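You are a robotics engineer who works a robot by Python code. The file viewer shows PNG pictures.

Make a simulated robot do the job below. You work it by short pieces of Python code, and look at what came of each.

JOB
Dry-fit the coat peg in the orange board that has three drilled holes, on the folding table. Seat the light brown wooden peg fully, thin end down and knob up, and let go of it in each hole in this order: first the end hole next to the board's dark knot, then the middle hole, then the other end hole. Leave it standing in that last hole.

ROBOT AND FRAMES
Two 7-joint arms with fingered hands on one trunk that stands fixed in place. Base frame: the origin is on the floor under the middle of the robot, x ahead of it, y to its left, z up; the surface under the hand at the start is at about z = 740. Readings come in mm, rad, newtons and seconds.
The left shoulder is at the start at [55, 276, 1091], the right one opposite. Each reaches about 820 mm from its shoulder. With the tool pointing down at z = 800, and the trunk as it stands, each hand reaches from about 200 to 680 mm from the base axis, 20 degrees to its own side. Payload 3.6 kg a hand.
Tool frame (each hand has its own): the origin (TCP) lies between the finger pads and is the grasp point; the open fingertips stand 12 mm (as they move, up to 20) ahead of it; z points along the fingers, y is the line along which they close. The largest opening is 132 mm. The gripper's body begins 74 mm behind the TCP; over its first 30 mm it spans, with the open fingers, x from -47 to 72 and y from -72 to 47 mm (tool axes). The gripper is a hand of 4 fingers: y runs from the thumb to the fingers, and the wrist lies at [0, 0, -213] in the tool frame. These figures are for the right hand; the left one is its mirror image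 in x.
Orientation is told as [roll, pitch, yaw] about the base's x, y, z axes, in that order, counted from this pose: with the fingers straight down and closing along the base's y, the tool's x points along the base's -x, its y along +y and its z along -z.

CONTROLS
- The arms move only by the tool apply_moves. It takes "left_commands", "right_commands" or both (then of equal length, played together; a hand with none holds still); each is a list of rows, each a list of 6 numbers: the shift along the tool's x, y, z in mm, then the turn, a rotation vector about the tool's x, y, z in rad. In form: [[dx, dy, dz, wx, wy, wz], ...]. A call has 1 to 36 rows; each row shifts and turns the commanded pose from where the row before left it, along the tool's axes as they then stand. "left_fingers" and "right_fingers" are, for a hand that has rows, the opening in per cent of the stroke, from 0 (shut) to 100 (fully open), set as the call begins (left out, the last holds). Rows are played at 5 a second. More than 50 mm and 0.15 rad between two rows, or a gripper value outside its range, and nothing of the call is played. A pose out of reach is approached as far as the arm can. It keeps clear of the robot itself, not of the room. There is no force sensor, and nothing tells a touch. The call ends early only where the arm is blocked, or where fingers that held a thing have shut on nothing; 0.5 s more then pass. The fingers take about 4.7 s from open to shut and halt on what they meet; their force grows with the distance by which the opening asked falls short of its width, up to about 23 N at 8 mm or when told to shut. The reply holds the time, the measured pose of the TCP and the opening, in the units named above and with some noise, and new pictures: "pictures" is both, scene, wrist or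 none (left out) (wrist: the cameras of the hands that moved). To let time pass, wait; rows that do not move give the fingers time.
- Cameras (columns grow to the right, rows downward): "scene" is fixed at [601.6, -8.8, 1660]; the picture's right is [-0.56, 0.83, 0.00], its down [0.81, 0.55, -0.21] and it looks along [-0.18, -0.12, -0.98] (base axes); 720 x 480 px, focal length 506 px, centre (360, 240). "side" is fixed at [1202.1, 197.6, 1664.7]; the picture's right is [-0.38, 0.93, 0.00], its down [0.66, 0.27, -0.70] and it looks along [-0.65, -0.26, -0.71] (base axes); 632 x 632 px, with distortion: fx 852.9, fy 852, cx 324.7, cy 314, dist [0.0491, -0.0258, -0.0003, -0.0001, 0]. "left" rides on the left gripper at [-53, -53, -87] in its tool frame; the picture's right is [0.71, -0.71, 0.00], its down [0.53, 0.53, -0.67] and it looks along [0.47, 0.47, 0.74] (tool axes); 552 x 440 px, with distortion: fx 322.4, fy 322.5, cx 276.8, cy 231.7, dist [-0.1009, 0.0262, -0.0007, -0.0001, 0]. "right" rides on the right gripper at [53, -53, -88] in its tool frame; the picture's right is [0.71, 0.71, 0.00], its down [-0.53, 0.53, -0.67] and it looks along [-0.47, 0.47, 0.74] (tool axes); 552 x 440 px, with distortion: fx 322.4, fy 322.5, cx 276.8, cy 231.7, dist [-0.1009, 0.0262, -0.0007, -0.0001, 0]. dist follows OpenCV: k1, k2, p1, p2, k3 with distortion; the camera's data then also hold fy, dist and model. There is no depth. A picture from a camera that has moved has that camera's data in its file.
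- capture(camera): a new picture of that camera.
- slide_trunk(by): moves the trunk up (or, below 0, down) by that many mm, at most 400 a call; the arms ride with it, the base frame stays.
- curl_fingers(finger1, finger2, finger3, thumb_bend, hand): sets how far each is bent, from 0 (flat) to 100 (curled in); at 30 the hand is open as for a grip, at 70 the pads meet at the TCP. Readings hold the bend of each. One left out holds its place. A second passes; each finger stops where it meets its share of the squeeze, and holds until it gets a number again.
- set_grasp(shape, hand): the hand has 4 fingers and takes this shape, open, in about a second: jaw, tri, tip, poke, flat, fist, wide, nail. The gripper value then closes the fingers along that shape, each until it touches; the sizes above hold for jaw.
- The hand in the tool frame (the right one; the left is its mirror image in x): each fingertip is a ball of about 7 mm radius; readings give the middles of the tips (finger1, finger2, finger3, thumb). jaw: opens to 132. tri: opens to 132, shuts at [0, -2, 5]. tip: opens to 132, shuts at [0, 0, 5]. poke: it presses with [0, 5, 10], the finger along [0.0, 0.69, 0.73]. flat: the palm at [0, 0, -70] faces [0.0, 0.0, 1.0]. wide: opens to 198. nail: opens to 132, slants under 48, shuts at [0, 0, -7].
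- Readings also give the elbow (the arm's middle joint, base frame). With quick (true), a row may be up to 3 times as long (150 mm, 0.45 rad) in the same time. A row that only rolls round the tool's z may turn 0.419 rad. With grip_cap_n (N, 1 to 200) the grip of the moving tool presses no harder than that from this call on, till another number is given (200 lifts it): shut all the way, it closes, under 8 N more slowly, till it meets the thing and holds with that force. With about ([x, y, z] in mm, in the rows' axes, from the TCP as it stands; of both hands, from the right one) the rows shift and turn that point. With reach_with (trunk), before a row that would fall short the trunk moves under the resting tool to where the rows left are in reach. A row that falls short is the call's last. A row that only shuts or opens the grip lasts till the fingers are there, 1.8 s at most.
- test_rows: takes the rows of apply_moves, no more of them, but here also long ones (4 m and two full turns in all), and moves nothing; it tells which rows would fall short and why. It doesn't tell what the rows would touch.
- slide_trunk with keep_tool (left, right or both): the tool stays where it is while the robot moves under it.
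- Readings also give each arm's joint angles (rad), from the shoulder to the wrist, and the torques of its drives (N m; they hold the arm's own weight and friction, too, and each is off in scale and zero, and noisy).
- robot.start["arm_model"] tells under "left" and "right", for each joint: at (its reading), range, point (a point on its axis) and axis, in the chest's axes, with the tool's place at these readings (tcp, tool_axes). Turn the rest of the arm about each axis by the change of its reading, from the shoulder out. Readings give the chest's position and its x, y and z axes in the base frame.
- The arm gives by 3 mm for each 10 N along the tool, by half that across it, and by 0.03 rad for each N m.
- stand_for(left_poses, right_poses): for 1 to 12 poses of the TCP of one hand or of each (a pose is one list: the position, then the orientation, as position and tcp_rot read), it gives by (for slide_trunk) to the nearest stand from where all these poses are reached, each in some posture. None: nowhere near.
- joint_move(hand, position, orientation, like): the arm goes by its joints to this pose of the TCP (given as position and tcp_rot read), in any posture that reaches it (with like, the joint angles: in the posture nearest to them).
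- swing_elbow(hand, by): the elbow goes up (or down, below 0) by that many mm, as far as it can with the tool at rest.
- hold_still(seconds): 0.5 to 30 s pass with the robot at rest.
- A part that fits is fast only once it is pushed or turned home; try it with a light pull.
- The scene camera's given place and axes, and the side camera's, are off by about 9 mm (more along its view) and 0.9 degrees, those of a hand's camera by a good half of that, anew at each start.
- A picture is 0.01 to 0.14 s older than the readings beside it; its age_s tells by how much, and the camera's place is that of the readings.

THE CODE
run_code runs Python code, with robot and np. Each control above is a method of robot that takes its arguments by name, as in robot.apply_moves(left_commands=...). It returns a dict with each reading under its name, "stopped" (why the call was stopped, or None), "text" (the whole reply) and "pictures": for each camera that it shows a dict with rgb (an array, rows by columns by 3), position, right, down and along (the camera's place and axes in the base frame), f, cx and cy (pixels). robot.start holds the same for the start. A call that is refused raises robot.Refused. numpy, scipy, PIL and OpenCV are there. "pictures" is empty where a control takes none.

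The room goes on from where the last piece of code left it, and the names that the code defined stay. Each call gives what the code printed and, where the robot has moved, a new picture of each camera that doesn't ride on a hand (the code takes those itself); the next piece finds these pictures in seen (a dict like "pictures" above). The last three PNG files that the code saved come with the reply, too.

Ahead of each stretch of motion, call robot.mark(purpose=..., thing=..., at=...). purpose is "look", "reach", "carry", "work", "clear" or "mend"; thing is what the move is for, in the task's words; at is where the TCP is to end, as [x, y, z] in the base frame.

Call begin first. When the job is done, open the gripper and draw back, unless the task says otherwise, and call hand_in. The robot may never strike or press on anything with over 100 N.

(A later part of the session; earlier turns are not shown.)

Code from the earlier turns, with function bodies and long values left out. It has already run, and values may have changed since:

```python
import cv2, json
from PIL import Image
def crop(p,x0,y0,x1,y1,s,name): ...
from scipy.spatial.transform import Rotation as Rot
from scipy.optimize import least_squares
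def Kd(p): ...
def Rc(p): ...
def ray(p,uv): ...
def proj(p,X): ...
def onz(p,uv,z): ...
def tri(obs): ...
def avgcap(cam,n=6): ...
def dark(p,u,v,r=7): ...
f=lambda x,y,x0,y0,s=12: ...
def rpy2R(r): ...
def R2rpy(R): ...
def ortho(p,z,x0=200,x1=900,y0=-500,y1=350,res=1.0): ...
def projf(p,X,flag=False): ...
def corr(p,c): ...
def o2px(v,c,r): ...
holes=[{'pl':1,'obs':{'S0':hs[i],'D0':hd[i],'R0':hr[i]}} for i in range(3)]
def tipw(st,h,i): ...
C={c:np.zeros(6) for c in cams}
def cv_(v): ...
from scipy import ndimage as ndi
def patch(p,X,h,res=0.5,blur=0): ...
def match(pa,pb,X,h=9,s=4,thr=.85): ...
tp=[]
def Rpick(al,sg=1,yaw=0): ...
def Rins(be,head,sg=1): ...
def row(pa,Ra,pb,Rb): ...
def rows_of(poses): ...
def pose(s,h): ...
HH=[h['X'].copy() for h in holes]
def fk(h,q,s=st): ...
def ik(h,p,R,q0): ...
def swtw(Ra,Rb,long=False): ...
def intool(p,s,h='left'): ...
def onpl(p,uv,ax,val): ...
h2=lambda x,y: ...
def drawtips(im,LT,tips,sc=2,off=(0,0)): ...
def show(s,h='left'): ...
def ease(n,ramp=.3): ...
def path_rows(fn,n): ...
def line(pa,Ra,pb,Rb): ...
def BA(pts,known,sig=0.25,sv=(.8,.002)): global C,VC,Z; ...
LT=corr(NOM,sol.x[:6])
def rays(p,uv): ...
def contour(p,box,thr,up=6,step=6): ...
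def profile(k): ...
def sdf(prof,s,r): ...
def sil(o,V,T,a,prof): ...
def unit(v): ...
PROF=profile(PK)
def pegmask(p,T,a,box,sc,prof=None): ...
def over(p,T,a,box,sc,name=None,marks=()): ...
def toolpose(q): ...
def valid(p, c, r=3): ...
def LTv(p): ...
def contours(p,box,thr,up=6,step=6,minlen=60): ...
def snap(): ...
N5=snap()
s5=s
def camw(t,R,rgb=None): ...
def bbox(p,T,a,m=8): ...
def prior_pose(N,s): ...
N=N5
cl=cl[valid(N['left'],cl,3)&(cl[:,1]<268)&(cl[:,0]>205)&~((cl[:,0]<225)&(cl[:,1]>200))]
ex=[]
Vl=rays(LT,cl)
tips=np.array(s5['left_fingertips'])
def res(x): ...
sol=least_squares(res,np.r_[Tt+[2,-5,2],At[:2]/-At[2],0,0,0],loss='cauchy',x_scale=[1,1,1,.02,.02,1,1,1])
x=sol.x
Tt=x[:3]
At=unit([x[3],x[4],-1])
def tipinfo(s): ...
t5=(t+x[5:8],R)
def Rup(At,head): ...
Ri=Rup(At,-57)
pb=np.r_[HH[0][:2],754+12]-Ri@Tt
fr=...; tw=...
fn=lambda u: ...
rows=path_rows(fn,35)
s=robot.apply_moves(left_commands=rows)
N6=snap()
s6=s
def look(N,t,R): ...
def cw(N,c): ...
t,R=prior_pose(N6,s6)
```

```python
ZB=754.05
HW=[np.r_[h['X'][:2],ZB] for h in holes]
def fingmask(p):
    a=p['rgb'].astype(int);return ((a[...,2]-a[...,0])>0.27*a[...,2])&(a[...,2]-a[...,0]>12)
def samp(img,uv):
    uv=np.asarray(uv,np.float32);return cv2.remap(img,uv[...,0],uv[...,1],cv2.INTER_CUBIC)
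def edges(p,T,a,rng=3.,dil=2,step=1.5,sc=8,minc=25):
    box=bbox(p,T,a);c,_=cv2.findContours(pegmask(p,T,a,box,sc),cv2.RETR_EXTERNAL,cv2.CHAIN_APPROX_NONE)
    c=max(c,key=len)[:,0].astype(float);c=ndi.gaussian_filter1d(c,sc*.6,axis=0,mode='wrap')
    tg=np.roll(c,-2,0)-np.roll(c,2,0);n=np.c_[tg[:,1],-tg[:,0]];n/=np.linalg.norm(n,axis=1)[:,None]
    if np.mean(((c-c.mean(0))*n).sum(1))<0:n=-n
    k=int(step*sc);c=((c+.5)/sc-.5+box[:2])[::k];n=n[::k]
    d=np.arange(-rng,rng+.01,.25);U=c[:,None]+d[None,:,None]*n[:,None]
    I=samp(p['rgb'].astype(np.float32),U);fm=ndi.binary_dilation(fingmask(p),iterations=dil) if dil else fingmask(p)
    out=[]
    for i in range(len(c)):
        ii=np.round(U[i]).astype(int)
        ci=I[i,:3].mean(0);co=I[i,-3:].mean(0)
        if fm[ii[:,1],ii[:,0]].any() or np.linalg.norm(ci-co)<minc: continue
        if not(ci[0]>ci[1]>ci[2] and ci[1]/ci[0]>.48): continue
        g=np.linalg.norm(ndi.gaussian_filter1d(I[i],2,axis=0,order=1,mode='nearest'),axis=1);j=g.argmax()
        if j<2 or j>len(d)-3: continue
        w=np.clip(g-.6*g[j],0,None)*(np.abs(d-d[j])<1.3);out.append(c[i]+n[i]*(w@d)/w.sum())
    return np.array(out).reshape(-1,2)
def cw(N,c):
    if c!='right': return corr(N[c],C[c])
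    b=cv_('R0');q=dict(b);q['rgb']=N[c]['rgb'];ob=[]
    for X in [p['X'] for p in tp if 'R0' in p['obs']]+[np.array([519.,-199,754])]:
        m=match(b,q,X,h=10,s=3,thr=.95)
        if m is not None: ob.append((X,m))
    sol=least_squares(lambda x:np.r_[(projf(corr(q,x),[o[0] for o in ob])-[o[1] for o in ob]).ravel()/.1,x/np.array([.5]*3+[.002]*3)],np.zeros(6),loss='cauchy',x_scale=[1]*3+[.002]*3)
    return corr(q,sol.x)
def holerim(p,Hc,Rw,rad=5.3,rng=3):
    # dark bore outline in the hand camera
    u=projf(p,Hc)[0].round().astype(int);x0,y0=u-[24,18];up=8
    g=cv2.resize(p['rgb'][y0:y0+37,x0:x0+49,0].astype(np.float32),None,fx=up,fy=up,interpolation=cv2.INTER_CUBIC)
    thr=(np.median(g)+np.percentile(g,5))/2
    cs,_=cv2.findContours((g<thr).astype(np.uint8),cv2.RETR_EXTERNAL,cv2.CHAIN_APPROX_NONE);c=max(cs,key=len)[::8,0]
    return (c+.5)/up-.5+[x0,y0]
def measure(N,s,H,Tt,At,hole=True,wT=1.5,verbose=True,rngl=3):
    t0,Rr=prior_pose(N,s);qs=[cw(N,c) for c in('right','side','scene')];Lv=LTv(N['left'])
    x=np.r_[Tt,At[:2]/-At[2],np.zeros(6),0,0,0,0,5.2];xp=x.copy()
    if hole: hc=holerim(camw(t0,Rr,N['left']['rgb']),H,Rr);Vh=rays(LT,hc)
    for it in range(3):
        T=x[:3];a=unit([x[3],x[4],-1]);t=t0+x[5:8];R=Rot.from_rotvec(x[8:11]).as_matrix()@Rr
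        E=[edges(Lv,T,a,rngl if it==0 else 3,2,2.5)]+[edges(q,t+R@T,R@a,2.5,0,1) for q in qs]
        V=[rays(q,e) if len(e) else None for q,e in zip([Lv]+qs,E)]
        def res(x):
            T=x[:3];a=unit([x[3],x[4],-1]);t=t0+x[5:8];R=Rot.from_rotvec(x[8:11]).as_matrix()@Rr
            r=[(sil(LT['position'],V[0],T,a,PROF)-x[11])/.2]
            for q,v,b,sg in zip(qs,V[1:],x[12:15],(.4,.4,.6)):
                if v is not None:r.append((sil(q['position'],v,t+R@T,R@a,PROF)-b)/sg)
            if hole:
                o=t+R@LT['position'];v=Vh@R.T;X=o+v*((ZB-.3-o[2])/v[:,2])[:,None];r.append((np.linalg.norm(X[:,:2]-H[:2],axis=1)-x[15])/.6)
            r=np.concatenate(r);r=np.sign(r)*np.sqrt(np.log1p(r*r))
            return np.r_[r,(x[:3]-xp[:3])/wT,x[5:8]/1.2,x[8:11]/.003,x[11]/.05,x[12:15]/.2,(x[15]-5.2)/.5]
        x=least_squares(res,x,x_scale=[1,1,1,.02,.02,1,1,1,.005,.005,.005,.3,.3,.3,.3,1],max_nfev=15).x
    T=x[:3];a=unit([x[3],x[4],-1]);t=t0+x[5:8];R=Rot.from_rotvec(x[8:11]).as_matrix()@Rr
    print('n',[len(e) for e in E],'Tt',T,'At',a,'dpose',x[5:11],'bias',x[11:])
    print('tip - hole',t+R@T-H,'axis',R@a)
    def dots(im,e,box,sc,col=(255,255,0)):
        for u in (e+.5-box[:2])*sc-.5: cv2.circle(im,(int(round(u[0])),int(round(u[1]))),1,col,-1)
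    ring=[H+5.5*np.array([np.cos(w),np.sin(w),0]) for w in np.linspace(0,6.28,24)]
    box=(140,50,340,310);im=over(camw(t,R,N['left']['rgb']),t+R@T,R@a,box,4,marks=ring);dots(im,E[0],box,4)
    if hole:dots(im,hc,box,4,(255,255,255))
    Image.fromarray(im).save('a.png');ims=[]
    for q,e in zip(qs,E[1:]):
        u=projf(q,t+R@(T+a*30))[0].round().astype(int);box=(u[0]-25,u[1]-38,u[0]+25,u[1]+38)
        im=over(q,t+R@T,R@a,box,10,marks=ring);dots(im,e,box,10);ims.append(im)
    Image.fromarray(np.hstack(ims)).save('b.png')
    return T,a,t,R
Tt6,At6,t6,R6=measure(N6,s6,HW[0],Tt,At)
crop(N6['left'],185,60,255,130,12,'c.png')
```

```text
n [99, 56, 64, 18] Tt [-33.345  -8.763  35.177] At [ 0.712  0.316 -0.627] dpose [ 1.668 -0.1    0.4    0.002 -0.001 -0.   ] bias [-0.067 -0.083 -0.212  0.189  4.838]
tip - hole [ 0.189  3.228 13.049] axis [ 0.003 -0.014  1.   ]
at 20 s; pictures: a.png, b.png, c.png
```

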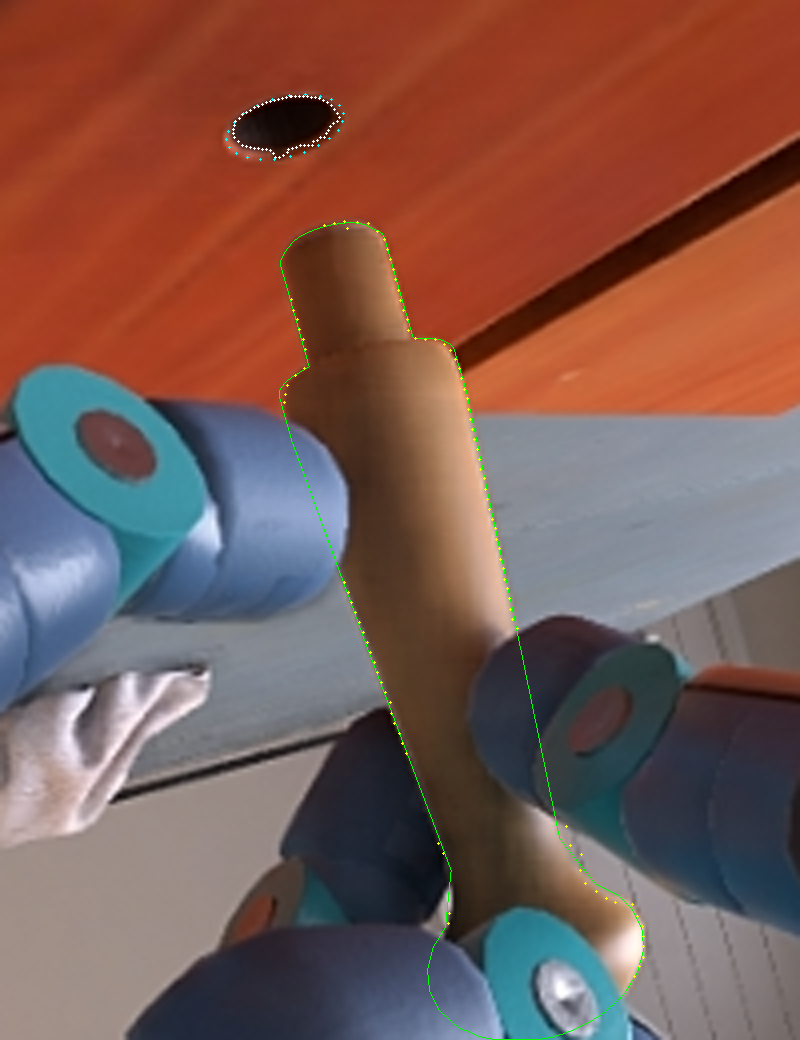

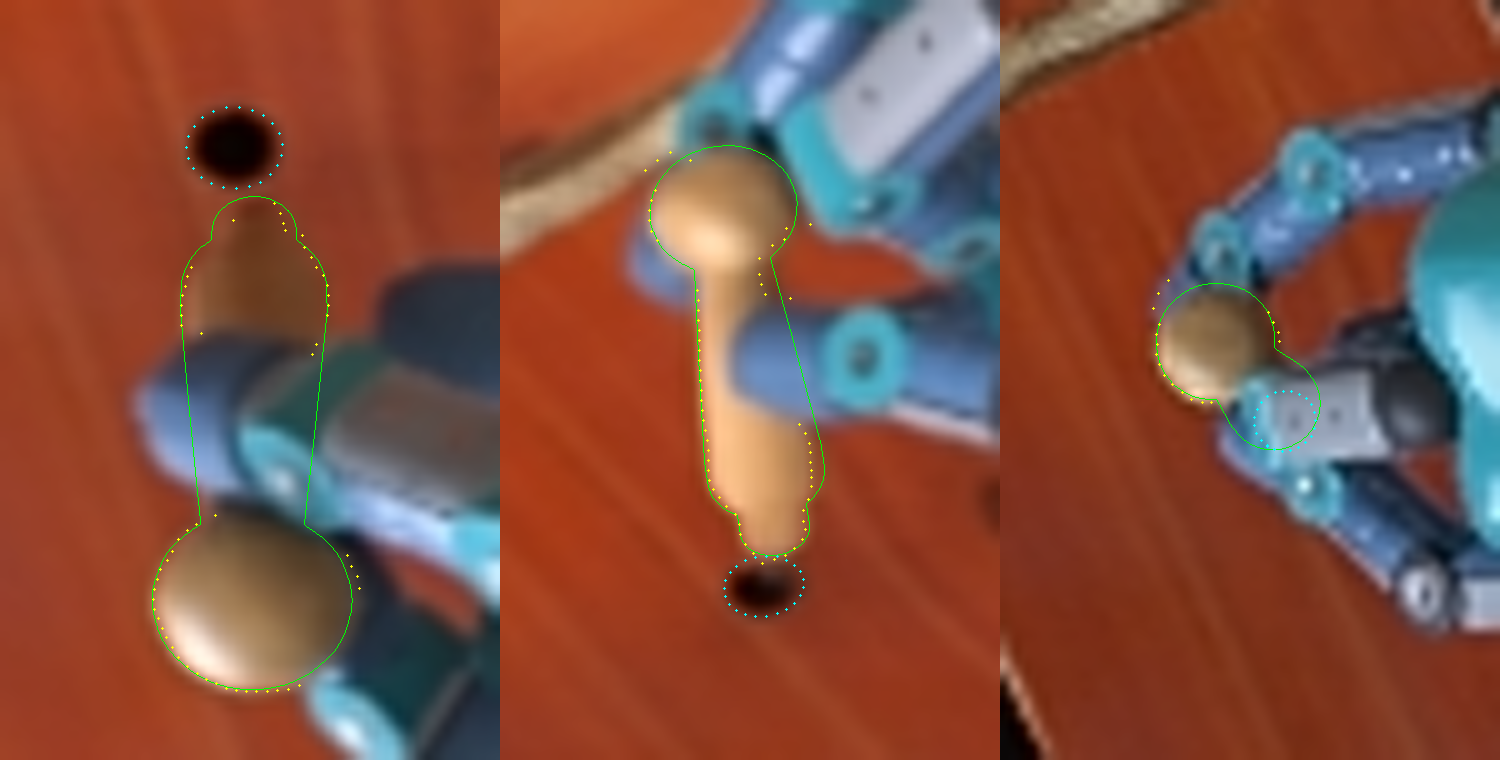

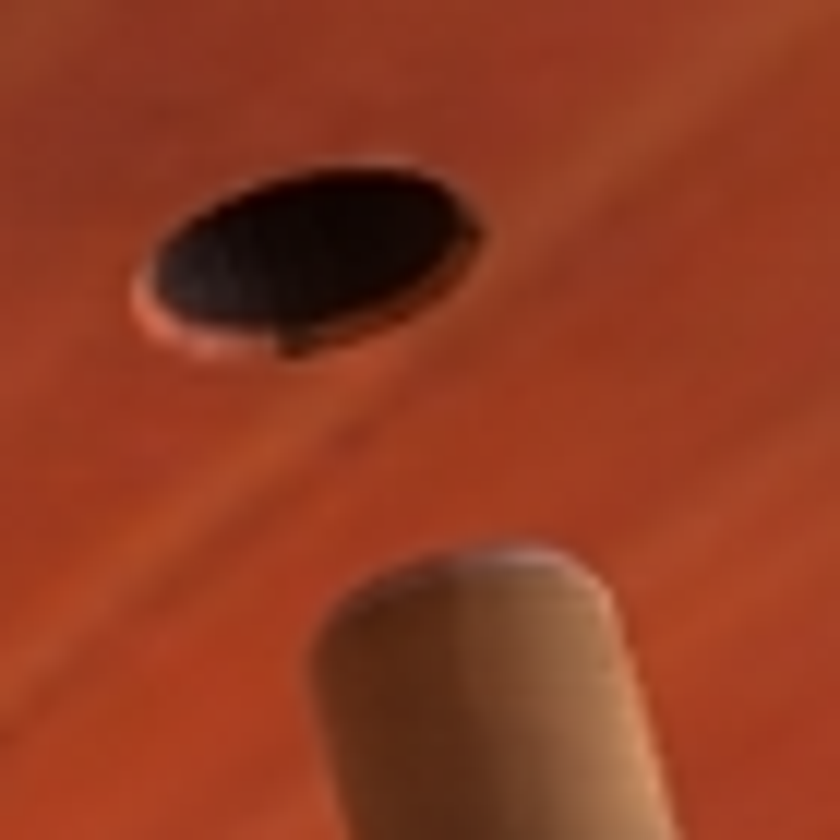

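```python
def goto_tip(t,R,T,a,target,n,level=1.):
    aw=R@a;Rn=Rot.from_rotvec(np.cross(aw,[0,0,1.])*level).as_matrix()@R
    rows=path_rows(line(t,R,np.array(target)-Rn@T,Rn),n)
    s=robot.apply_moves(left_commands=rows);show(s);return s
Tt,At=Tt6,At6
s=goto_tip(t6,R6,Tt,At,HW[0]+[0,.4,2.5],4,.8)
N7=snap();s7=s
Tt7,At7,t7,R7=measure(N7,s7,HW[0],Tt,At,hole=False)
crop(N7['left'],185,70,265,150,11,'c.png')
```

```text
rows 4 max mm 3.5 max rad 0.004
t 21.0 stop None [548.5, -221.5, 805.6] [0.47, 0.795, 2.764] gap 13.4 bend [57.0, 63.0, 100.0, 69.0] 
 tips [[-28.6, -0.3, 5.0], [-0.1, 16.2, 10.5], [-16.2, 0.1, -38.7], [-0.9, -4.7, 3.4]] 
 q [1.147, -0.147, -0.824, 0.939, -2.478, 0.782, 2.08] tq [12.08, -0.99, 2.33, 5.52, -0.06, -0.46, 0.09] chest [14.9, 0.2, 1070.5]
n [94, 45, 61, 17] Tt [-33.524  -8.983  34.809] At [ 0.713  0.318 -0.625] dpose [ 1.489  0.068  0.214  0.001 -0.003  0.   ] bias [-0.091 -0.023 -0.188  0.124  5.2  ]
tip - hole [0.819 0.836 2.179] axis [-0.004 -0.001  1.   ]
at 21 s; pictures: scene, side, a.png, b.png, c.png
```

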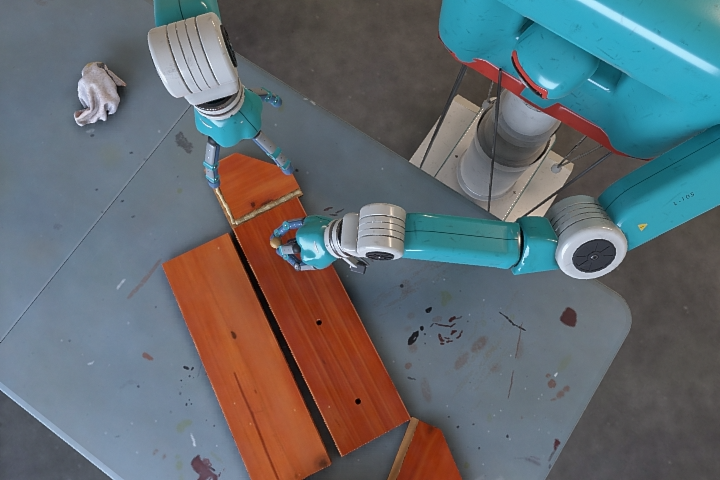

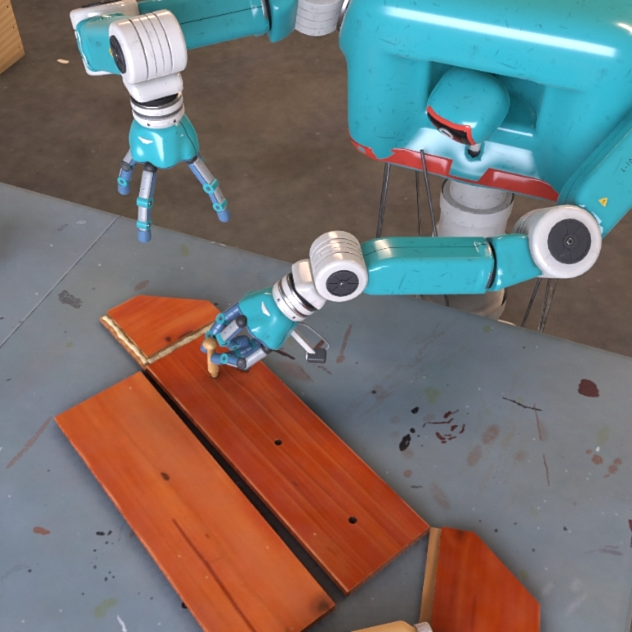

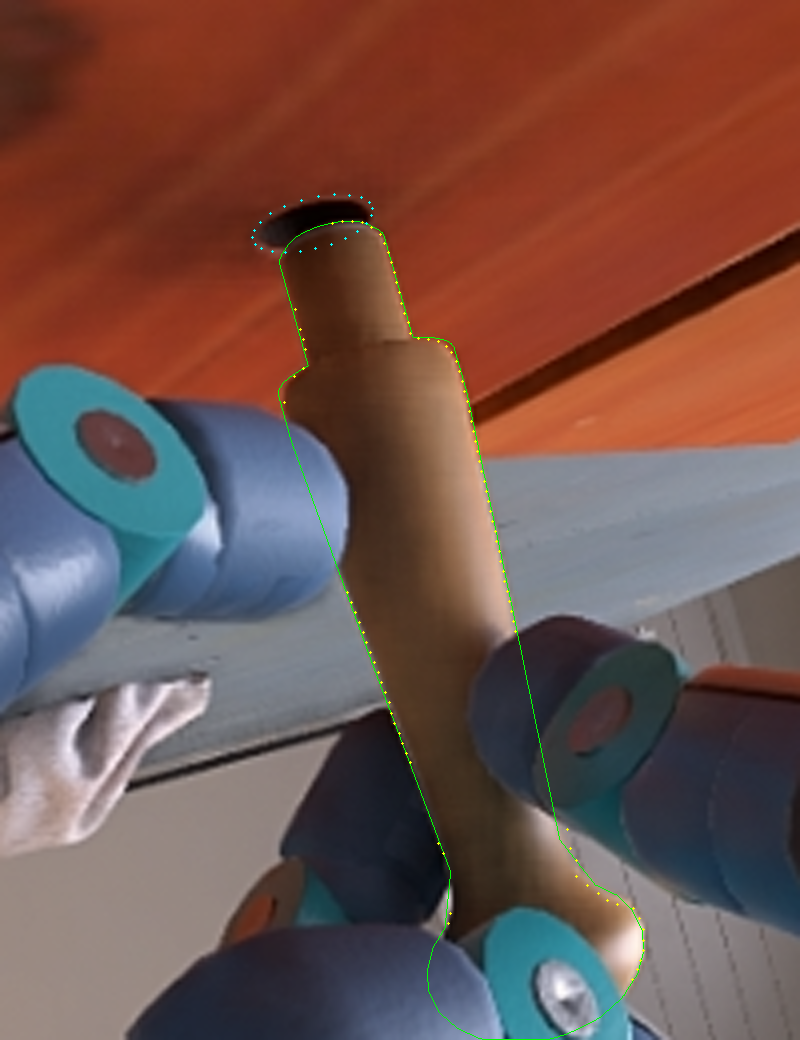

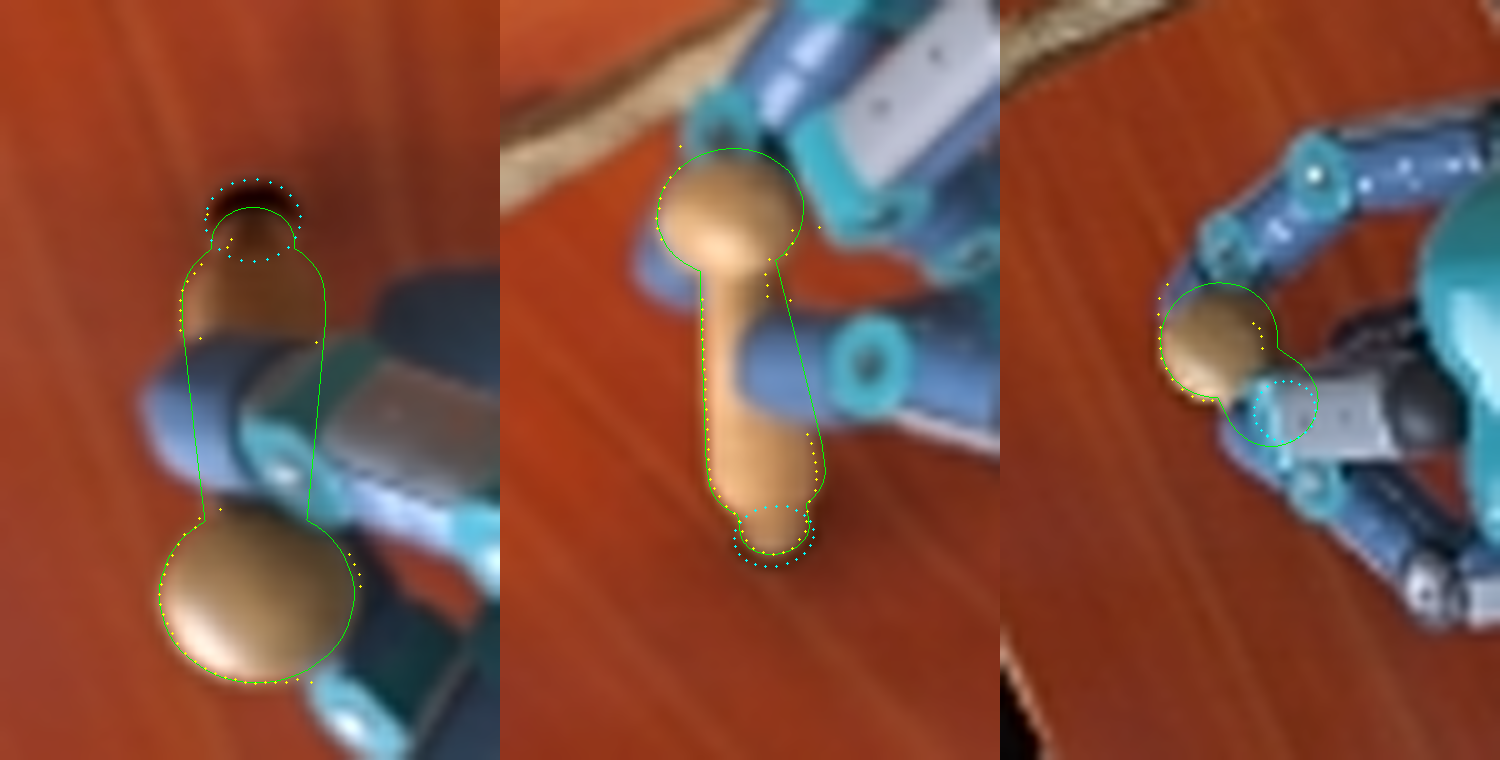

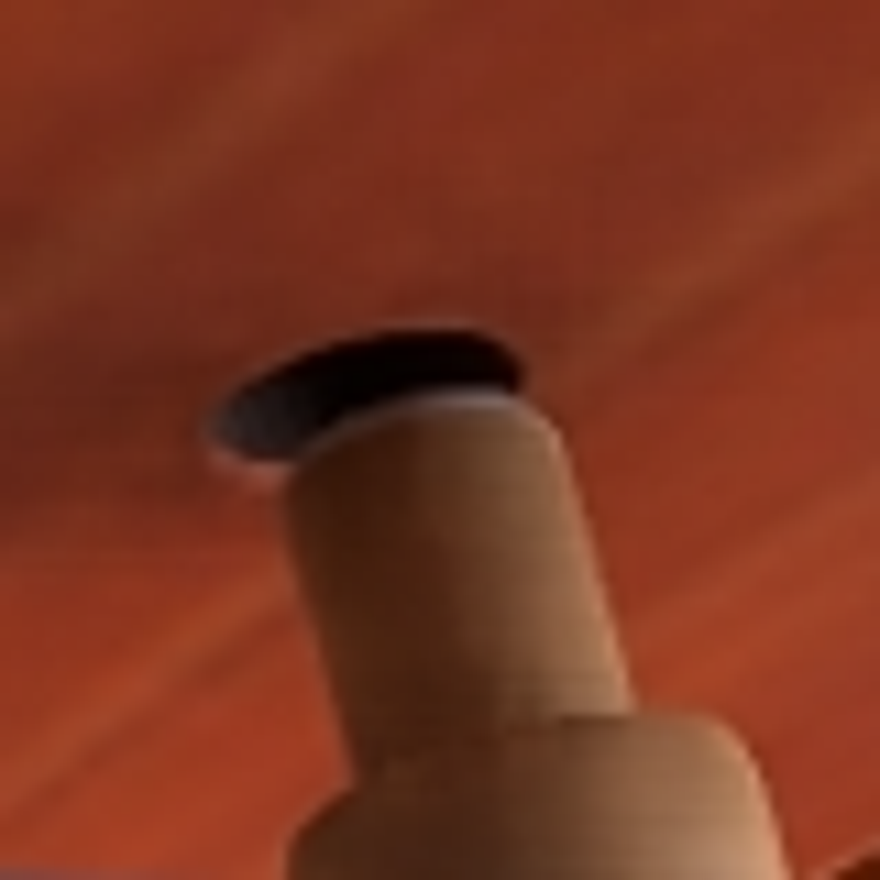

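```python
def wmove(R,ds):
    s=robot.apply_moves(left_commands=[[*map(float,R.T@np.array(d,float)),0,0,0] for d in ds]);show(s);return s
Tt,At=Tt7,At7
s=wmove(R7,[(-.85,-.6,-1),(0,0,-1.3),(0,0,-1.7),(0,0,-2)])
N8=snap();s8=s
Tt8,At8,t8,R8=measure(N8,s8,HW[0],Tt,At,hole=False,wT=.7)
crop(N8['left'],185,70,265,150,11,'c.png')
```

```text
t 22.3 stop None [546.7, -222.1, 798.7] [0.47, 0.795, 2.764] gap 13.4 bend [57.0, 63.0, 100.0, 69.0] 
 tips [[-28.6, -0.3, 5.0], [-0.1, 16.2, 10.5], [-16.2, 0.1, -38.7], [-0.9, -4.7, 3.4]] 
 q [1.169, -0.129, -0.89, 0.929, -2.442, 0.745, 2.121] tq [12.96, -0.4, 2.59, 4.49, 0.02, -0.51, -0.05] chest [14.4, 0.4, 1071.0]
n [92, 46, 62, 19] Tt [-33.355  -8.431  35.182] At [ 0.711  0.307 -0.633] dpose [ 1.58   0.091  1.101 -0.     0.001  0.   ] bias [-0.076  0.097 -0.486  0.173  5.2  ]
tip - hole [-0.679 -0.587 -3.342] axis [0.002 0.014 1.   ]
at 22 s; pictures: scene, side, a.png, b.png, c.png
```

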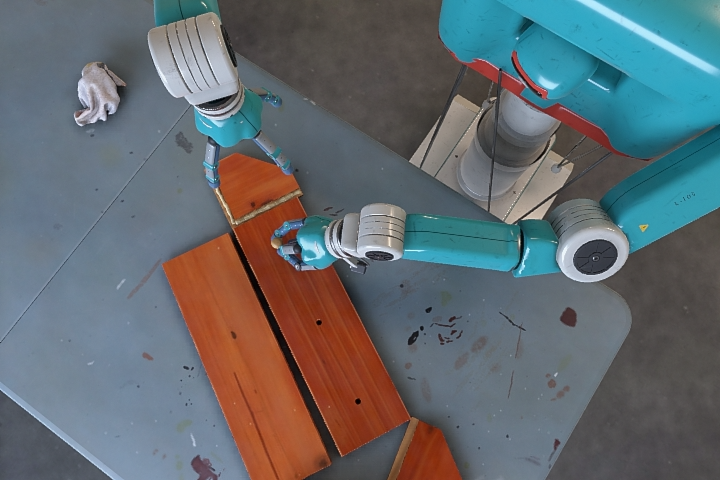

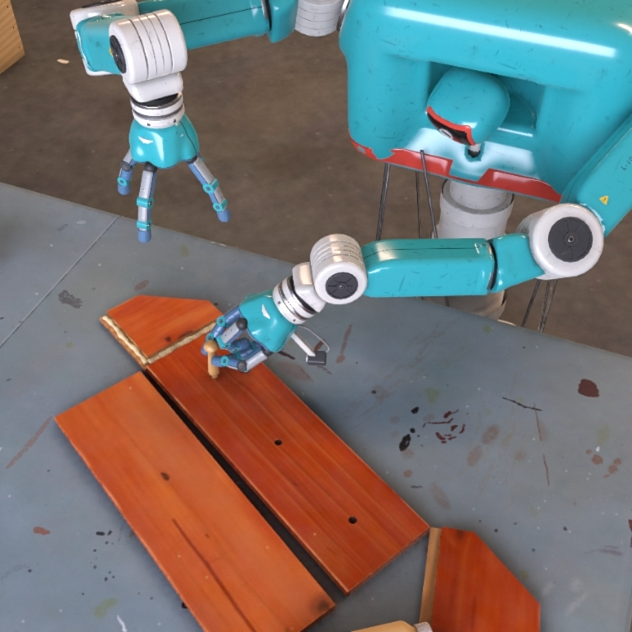

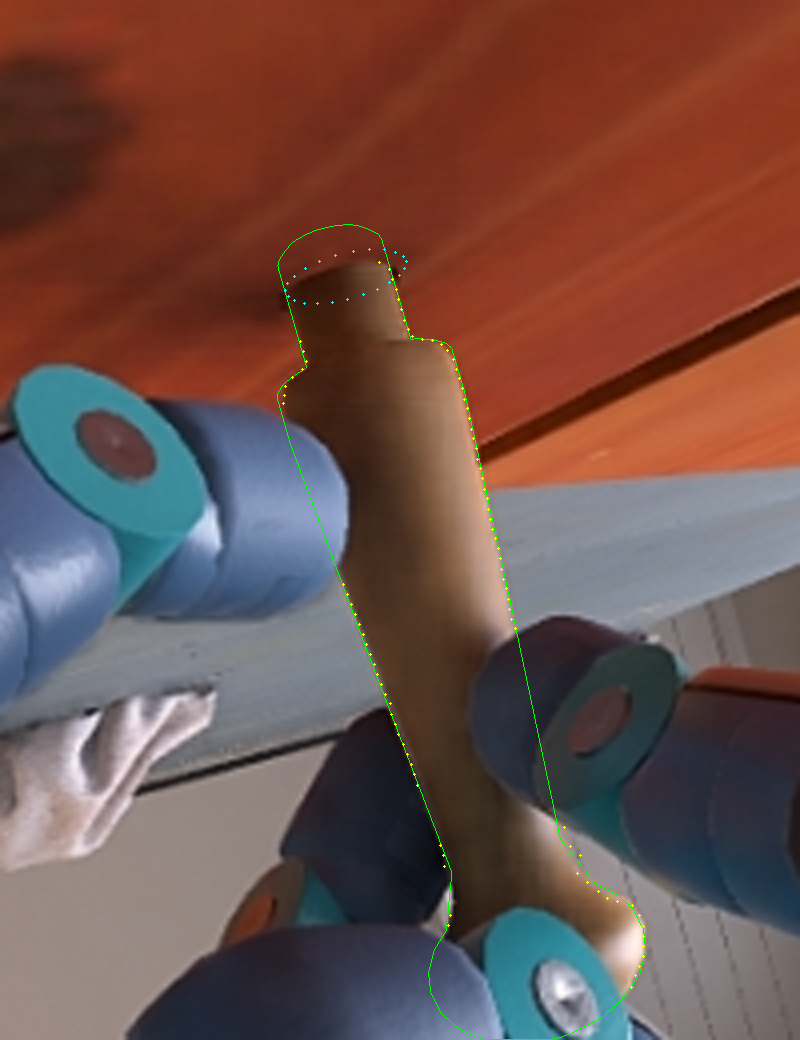

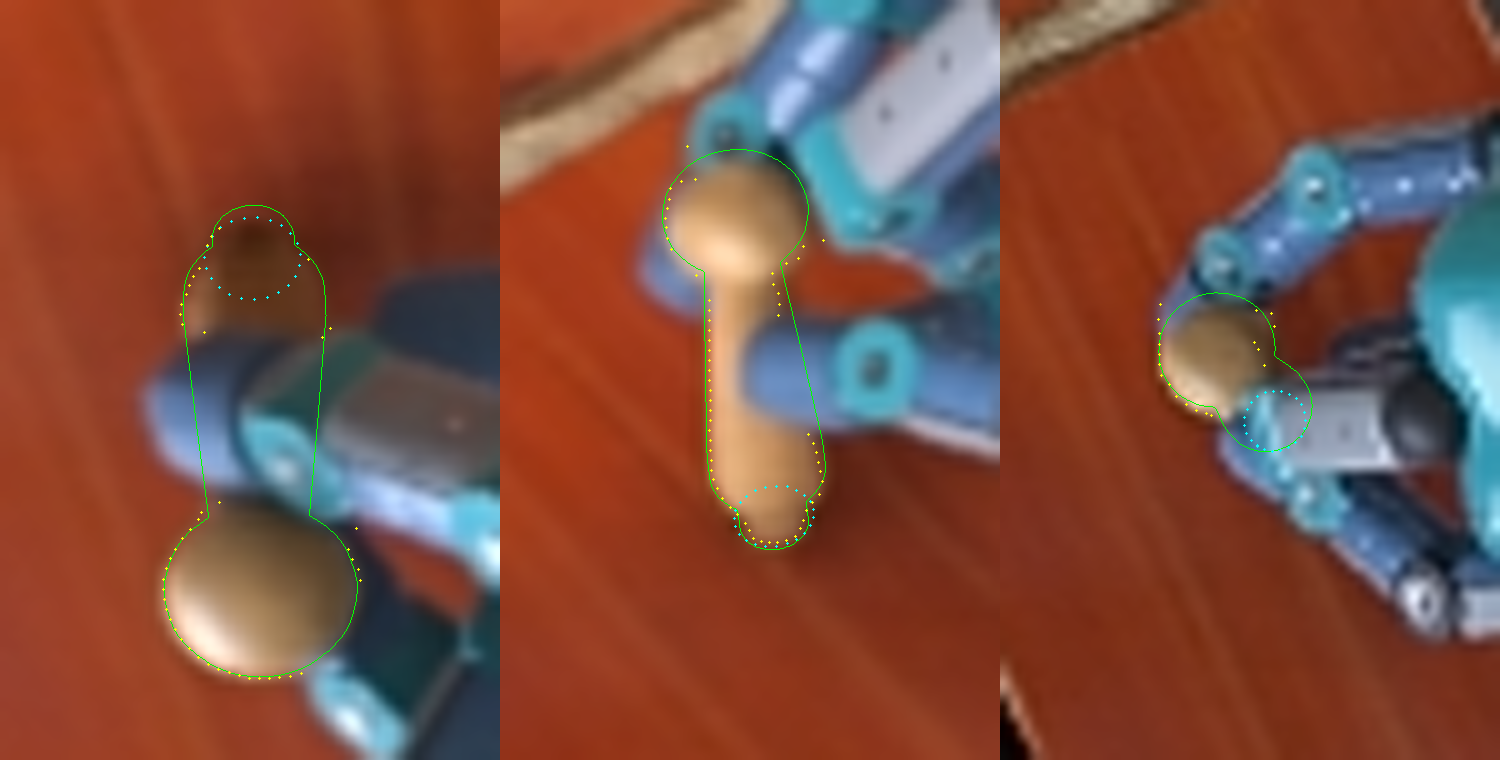

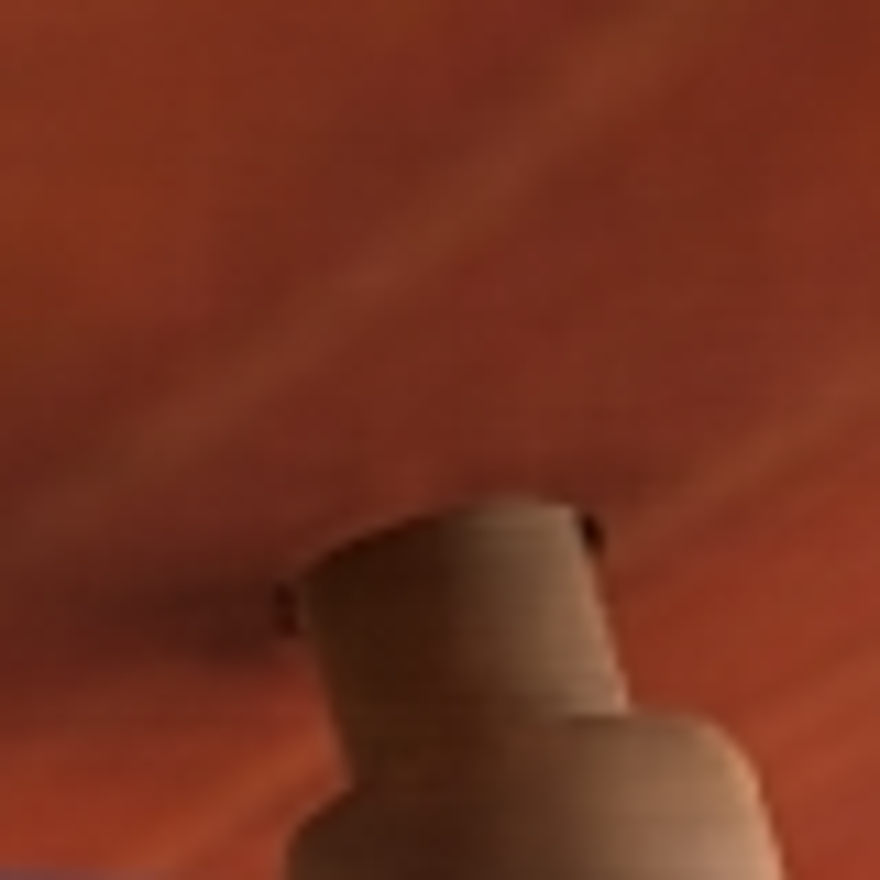

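```python
robot.mark(purpose='work',thing='seat the wooden peg in the end hole next to the dark knot',at=(t8-[0,0,9]).tolist())
s=wmove(R8,[(0,0,-2.5),(0,0,-2.5),(0,0,-2),(0,0,-1.5),(0,0,-1)])
N9=snap();s9=s
Tt9,At9,t9,R9=measure(N9,s9,HW[0],Tt,At,hole=False,wT=1)
def bright(p,box,sc,name,g=1.7):
    x0,y0,x1,y1=box;Image.fromarray(np.clip(cv2.resize(p['rgb'][y0:y1,x0:x1],None,fx=sc,fy=sc,interpolation=cv2.INTER_CUBIC)*g,0,255).astype(np.uint8)).save(name)
bright(N9['left'],(185,90,285,170),10,'c.png')
```

```text
t 23.4 stop None [547.8, -223.2, 790.5] [0.473, 0.797, 2.765] gap 13.4 bend [57.0, 63.0, 100.0, 69.0] 
 tips [[-28.6, -0.3, 5.0], [-0.1, 16.2, 10.5], [-16.2, 0.1, -38.7], [0.2, -3.0, 2.5]] 
 q [1.159, -0.134, -0.895, 0.911, -2.442, 0.724, 2.11] tq [11.62, -0.03, 2.26, 4.35, -0.15, -0.3, 0.05] chest [14.5, 0.3, 1071.0]
n [75, 57, 52, 18] Tt [-33.164  -8.809  34.888] At [ 0.71   0.319 -0.627] dpose [ 0.526 -0.104  0.43   0.001 -0.002  0.   ] bias [-0.087  0.019 -0.249  0.122  5.2  ]
tip - hole [ -0.329   0.102 -11.73 ] axis [-0.007  0.002  1.   ]
at 23 s; pictures: scene, side, a.png, b.png, c.png
```

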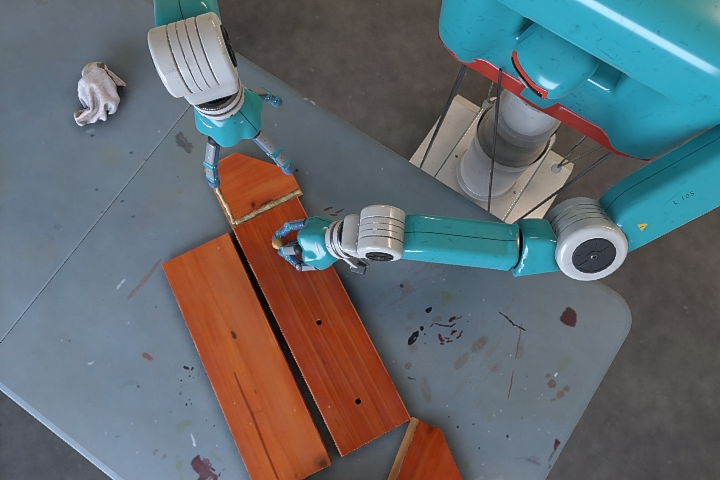

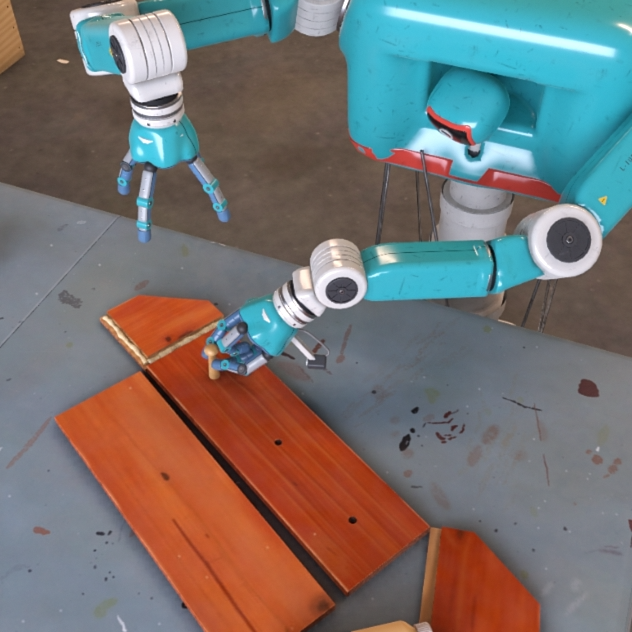

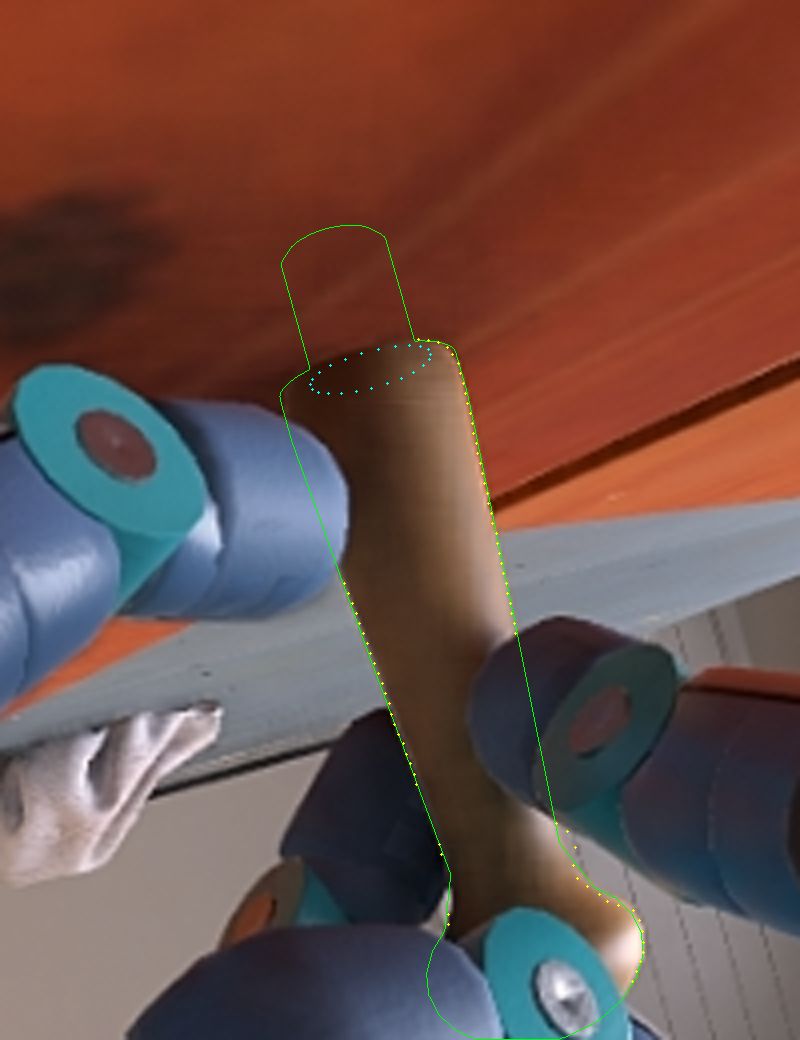

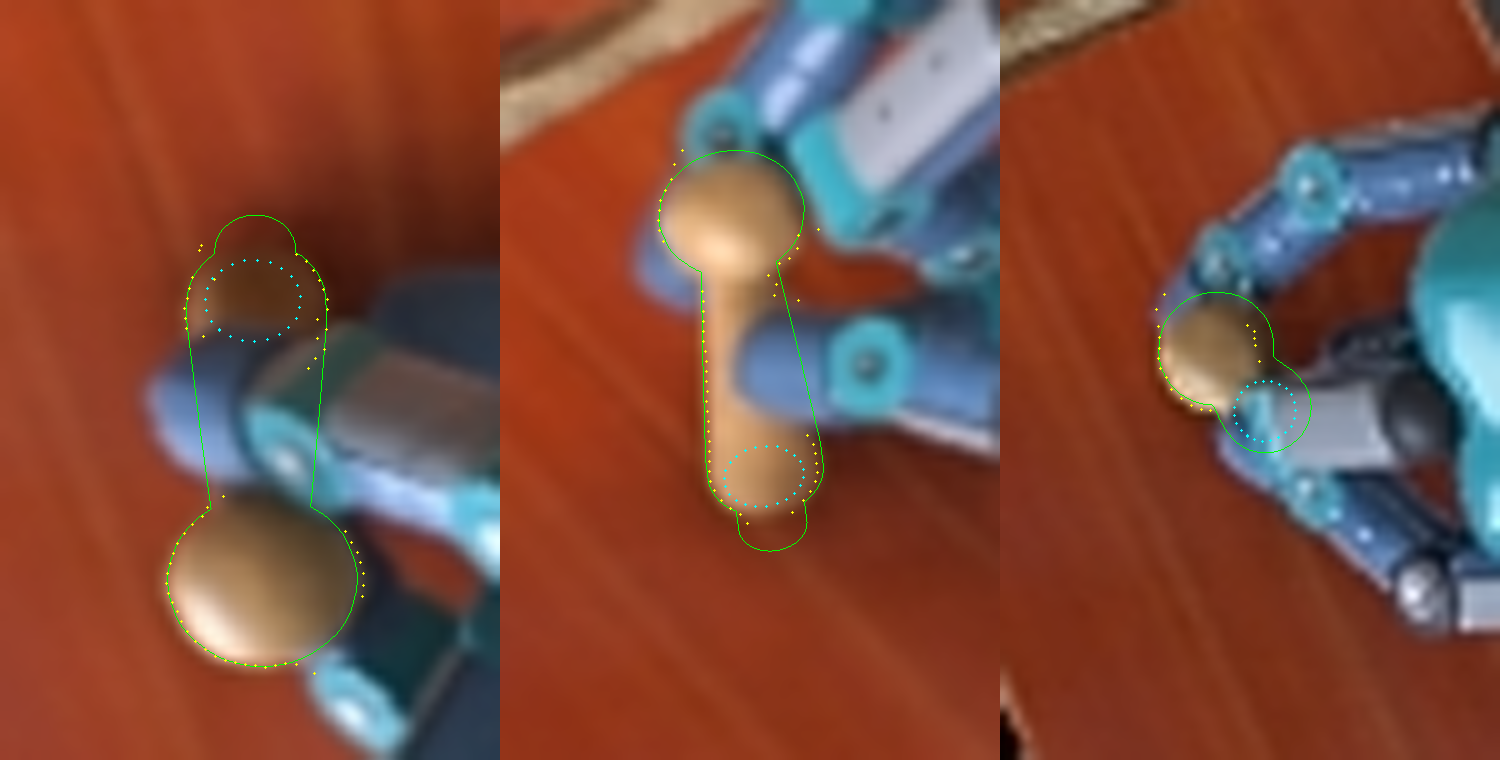

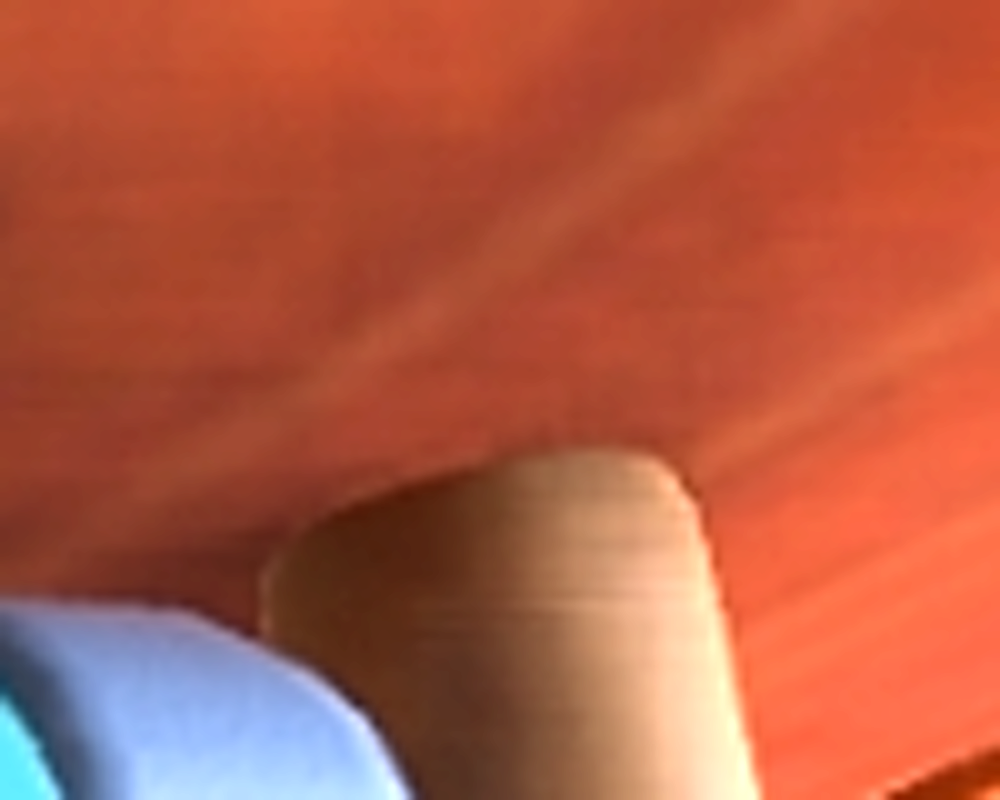

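```python
s=wmove(R9,[(0,0,-1),(0,0,-.8)])
N10=snap();s10=s
def shift(a,b,box,m=6):
    x0,y0,x1,y1=box;up=8
    A=cv2.resize(a['rgb'][y0:y1,x0:x1].astype(np.float32),None,fx=up,fy=up,interpolation=cv2.INTER_CUBIC);B=cv2.resize(b['rgb'][y0-m:y1+m,x0-m:x1+m].astype(np.float32),None,fx=up,fy=up,interpolation=cv2.INTER_CUBIC)
    r=cv2.matchTemplate(B,A,cv2.TM_CCOEFF_NORMED);i,j=np.unravel_index(r.argmax(),r.shape);return (j/up-m,i/up-m,round(float(r.max()),3))
def knobshift(Na,Nb,H):
    for c,h in(('right',9),('side',6),('scene',5)):
        u=projf(corr(Na[c],C[c]),H+[0,0,53.6])[0].round().astype(int);print(c,shift(Na[c],Nb[c],(u[0]-h,u[1]-h,u[0]+h+1,u[1]+h+1)),end=' ')
    print()
knobshift(N9,N10,HW[0])
print('knot',shift(N9['left'],N10['left'],(115,90,190,138)),'shoulder',shift(N9['left'],N10['left'],(232,128,262,150)),'knob',shift(N9['left'],N10['left'],(288,272,305,298)))
Tt10,At10,t10,R10=measure(N10,s10,HW[0],Tt,At,hole=False,wT=1)
```

```text
t 24.1 stop None [548.3, -223.0, 788.9] [0.473, 0.797, 2.765] gap 13.3 bend [57.0, 62.0, 100.0, 71.0] 
 tips [[-28.6, -0.3, 5.0], [-0.1, 16.3, 10.4], [-16.2, 0.1, -38.7], [-0.1, -3.0, 2.9]] 
 q [1.159, -0.136, -0.895, 0.906, -2.438, 0.719, 2.105] tq [11.27, -0.06, 1.79, 3.44, 0.03, 0.03, -0.03] chest [14.2, 0.4, 1071.0]
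right (np.float64(-0.375), np.float64(-0.25), 0.993) side (np.float64(-0.125), np.float64(0.0), 0.995) scene (np.float64(0.0), np.float64(0.0), 0.976) 
knot (np.float64(-0.75), np.float64(3.5), 0.964) shoulder (np.float64(-1.25), np.float64(3.25), 0.986) knob (np.float64(-0.875), np.float64(2.0), 0.933)
n [76, 51, 49, 20] Tt [-33.105  -7.882  34.261] At [ 0.714  0.318 -0.623] dpose [ 1.982  0.617  0.588  0.001 -0.002  0.   ] bias [-0.041 -0.076 -0.359  0.073  5.2  ]
tip - hole [ -0.262   0.07  -12.078] axis [-0.003 -0.001  1.   ]
at 24 s; pictures: scene, side, a.png, b.png
```

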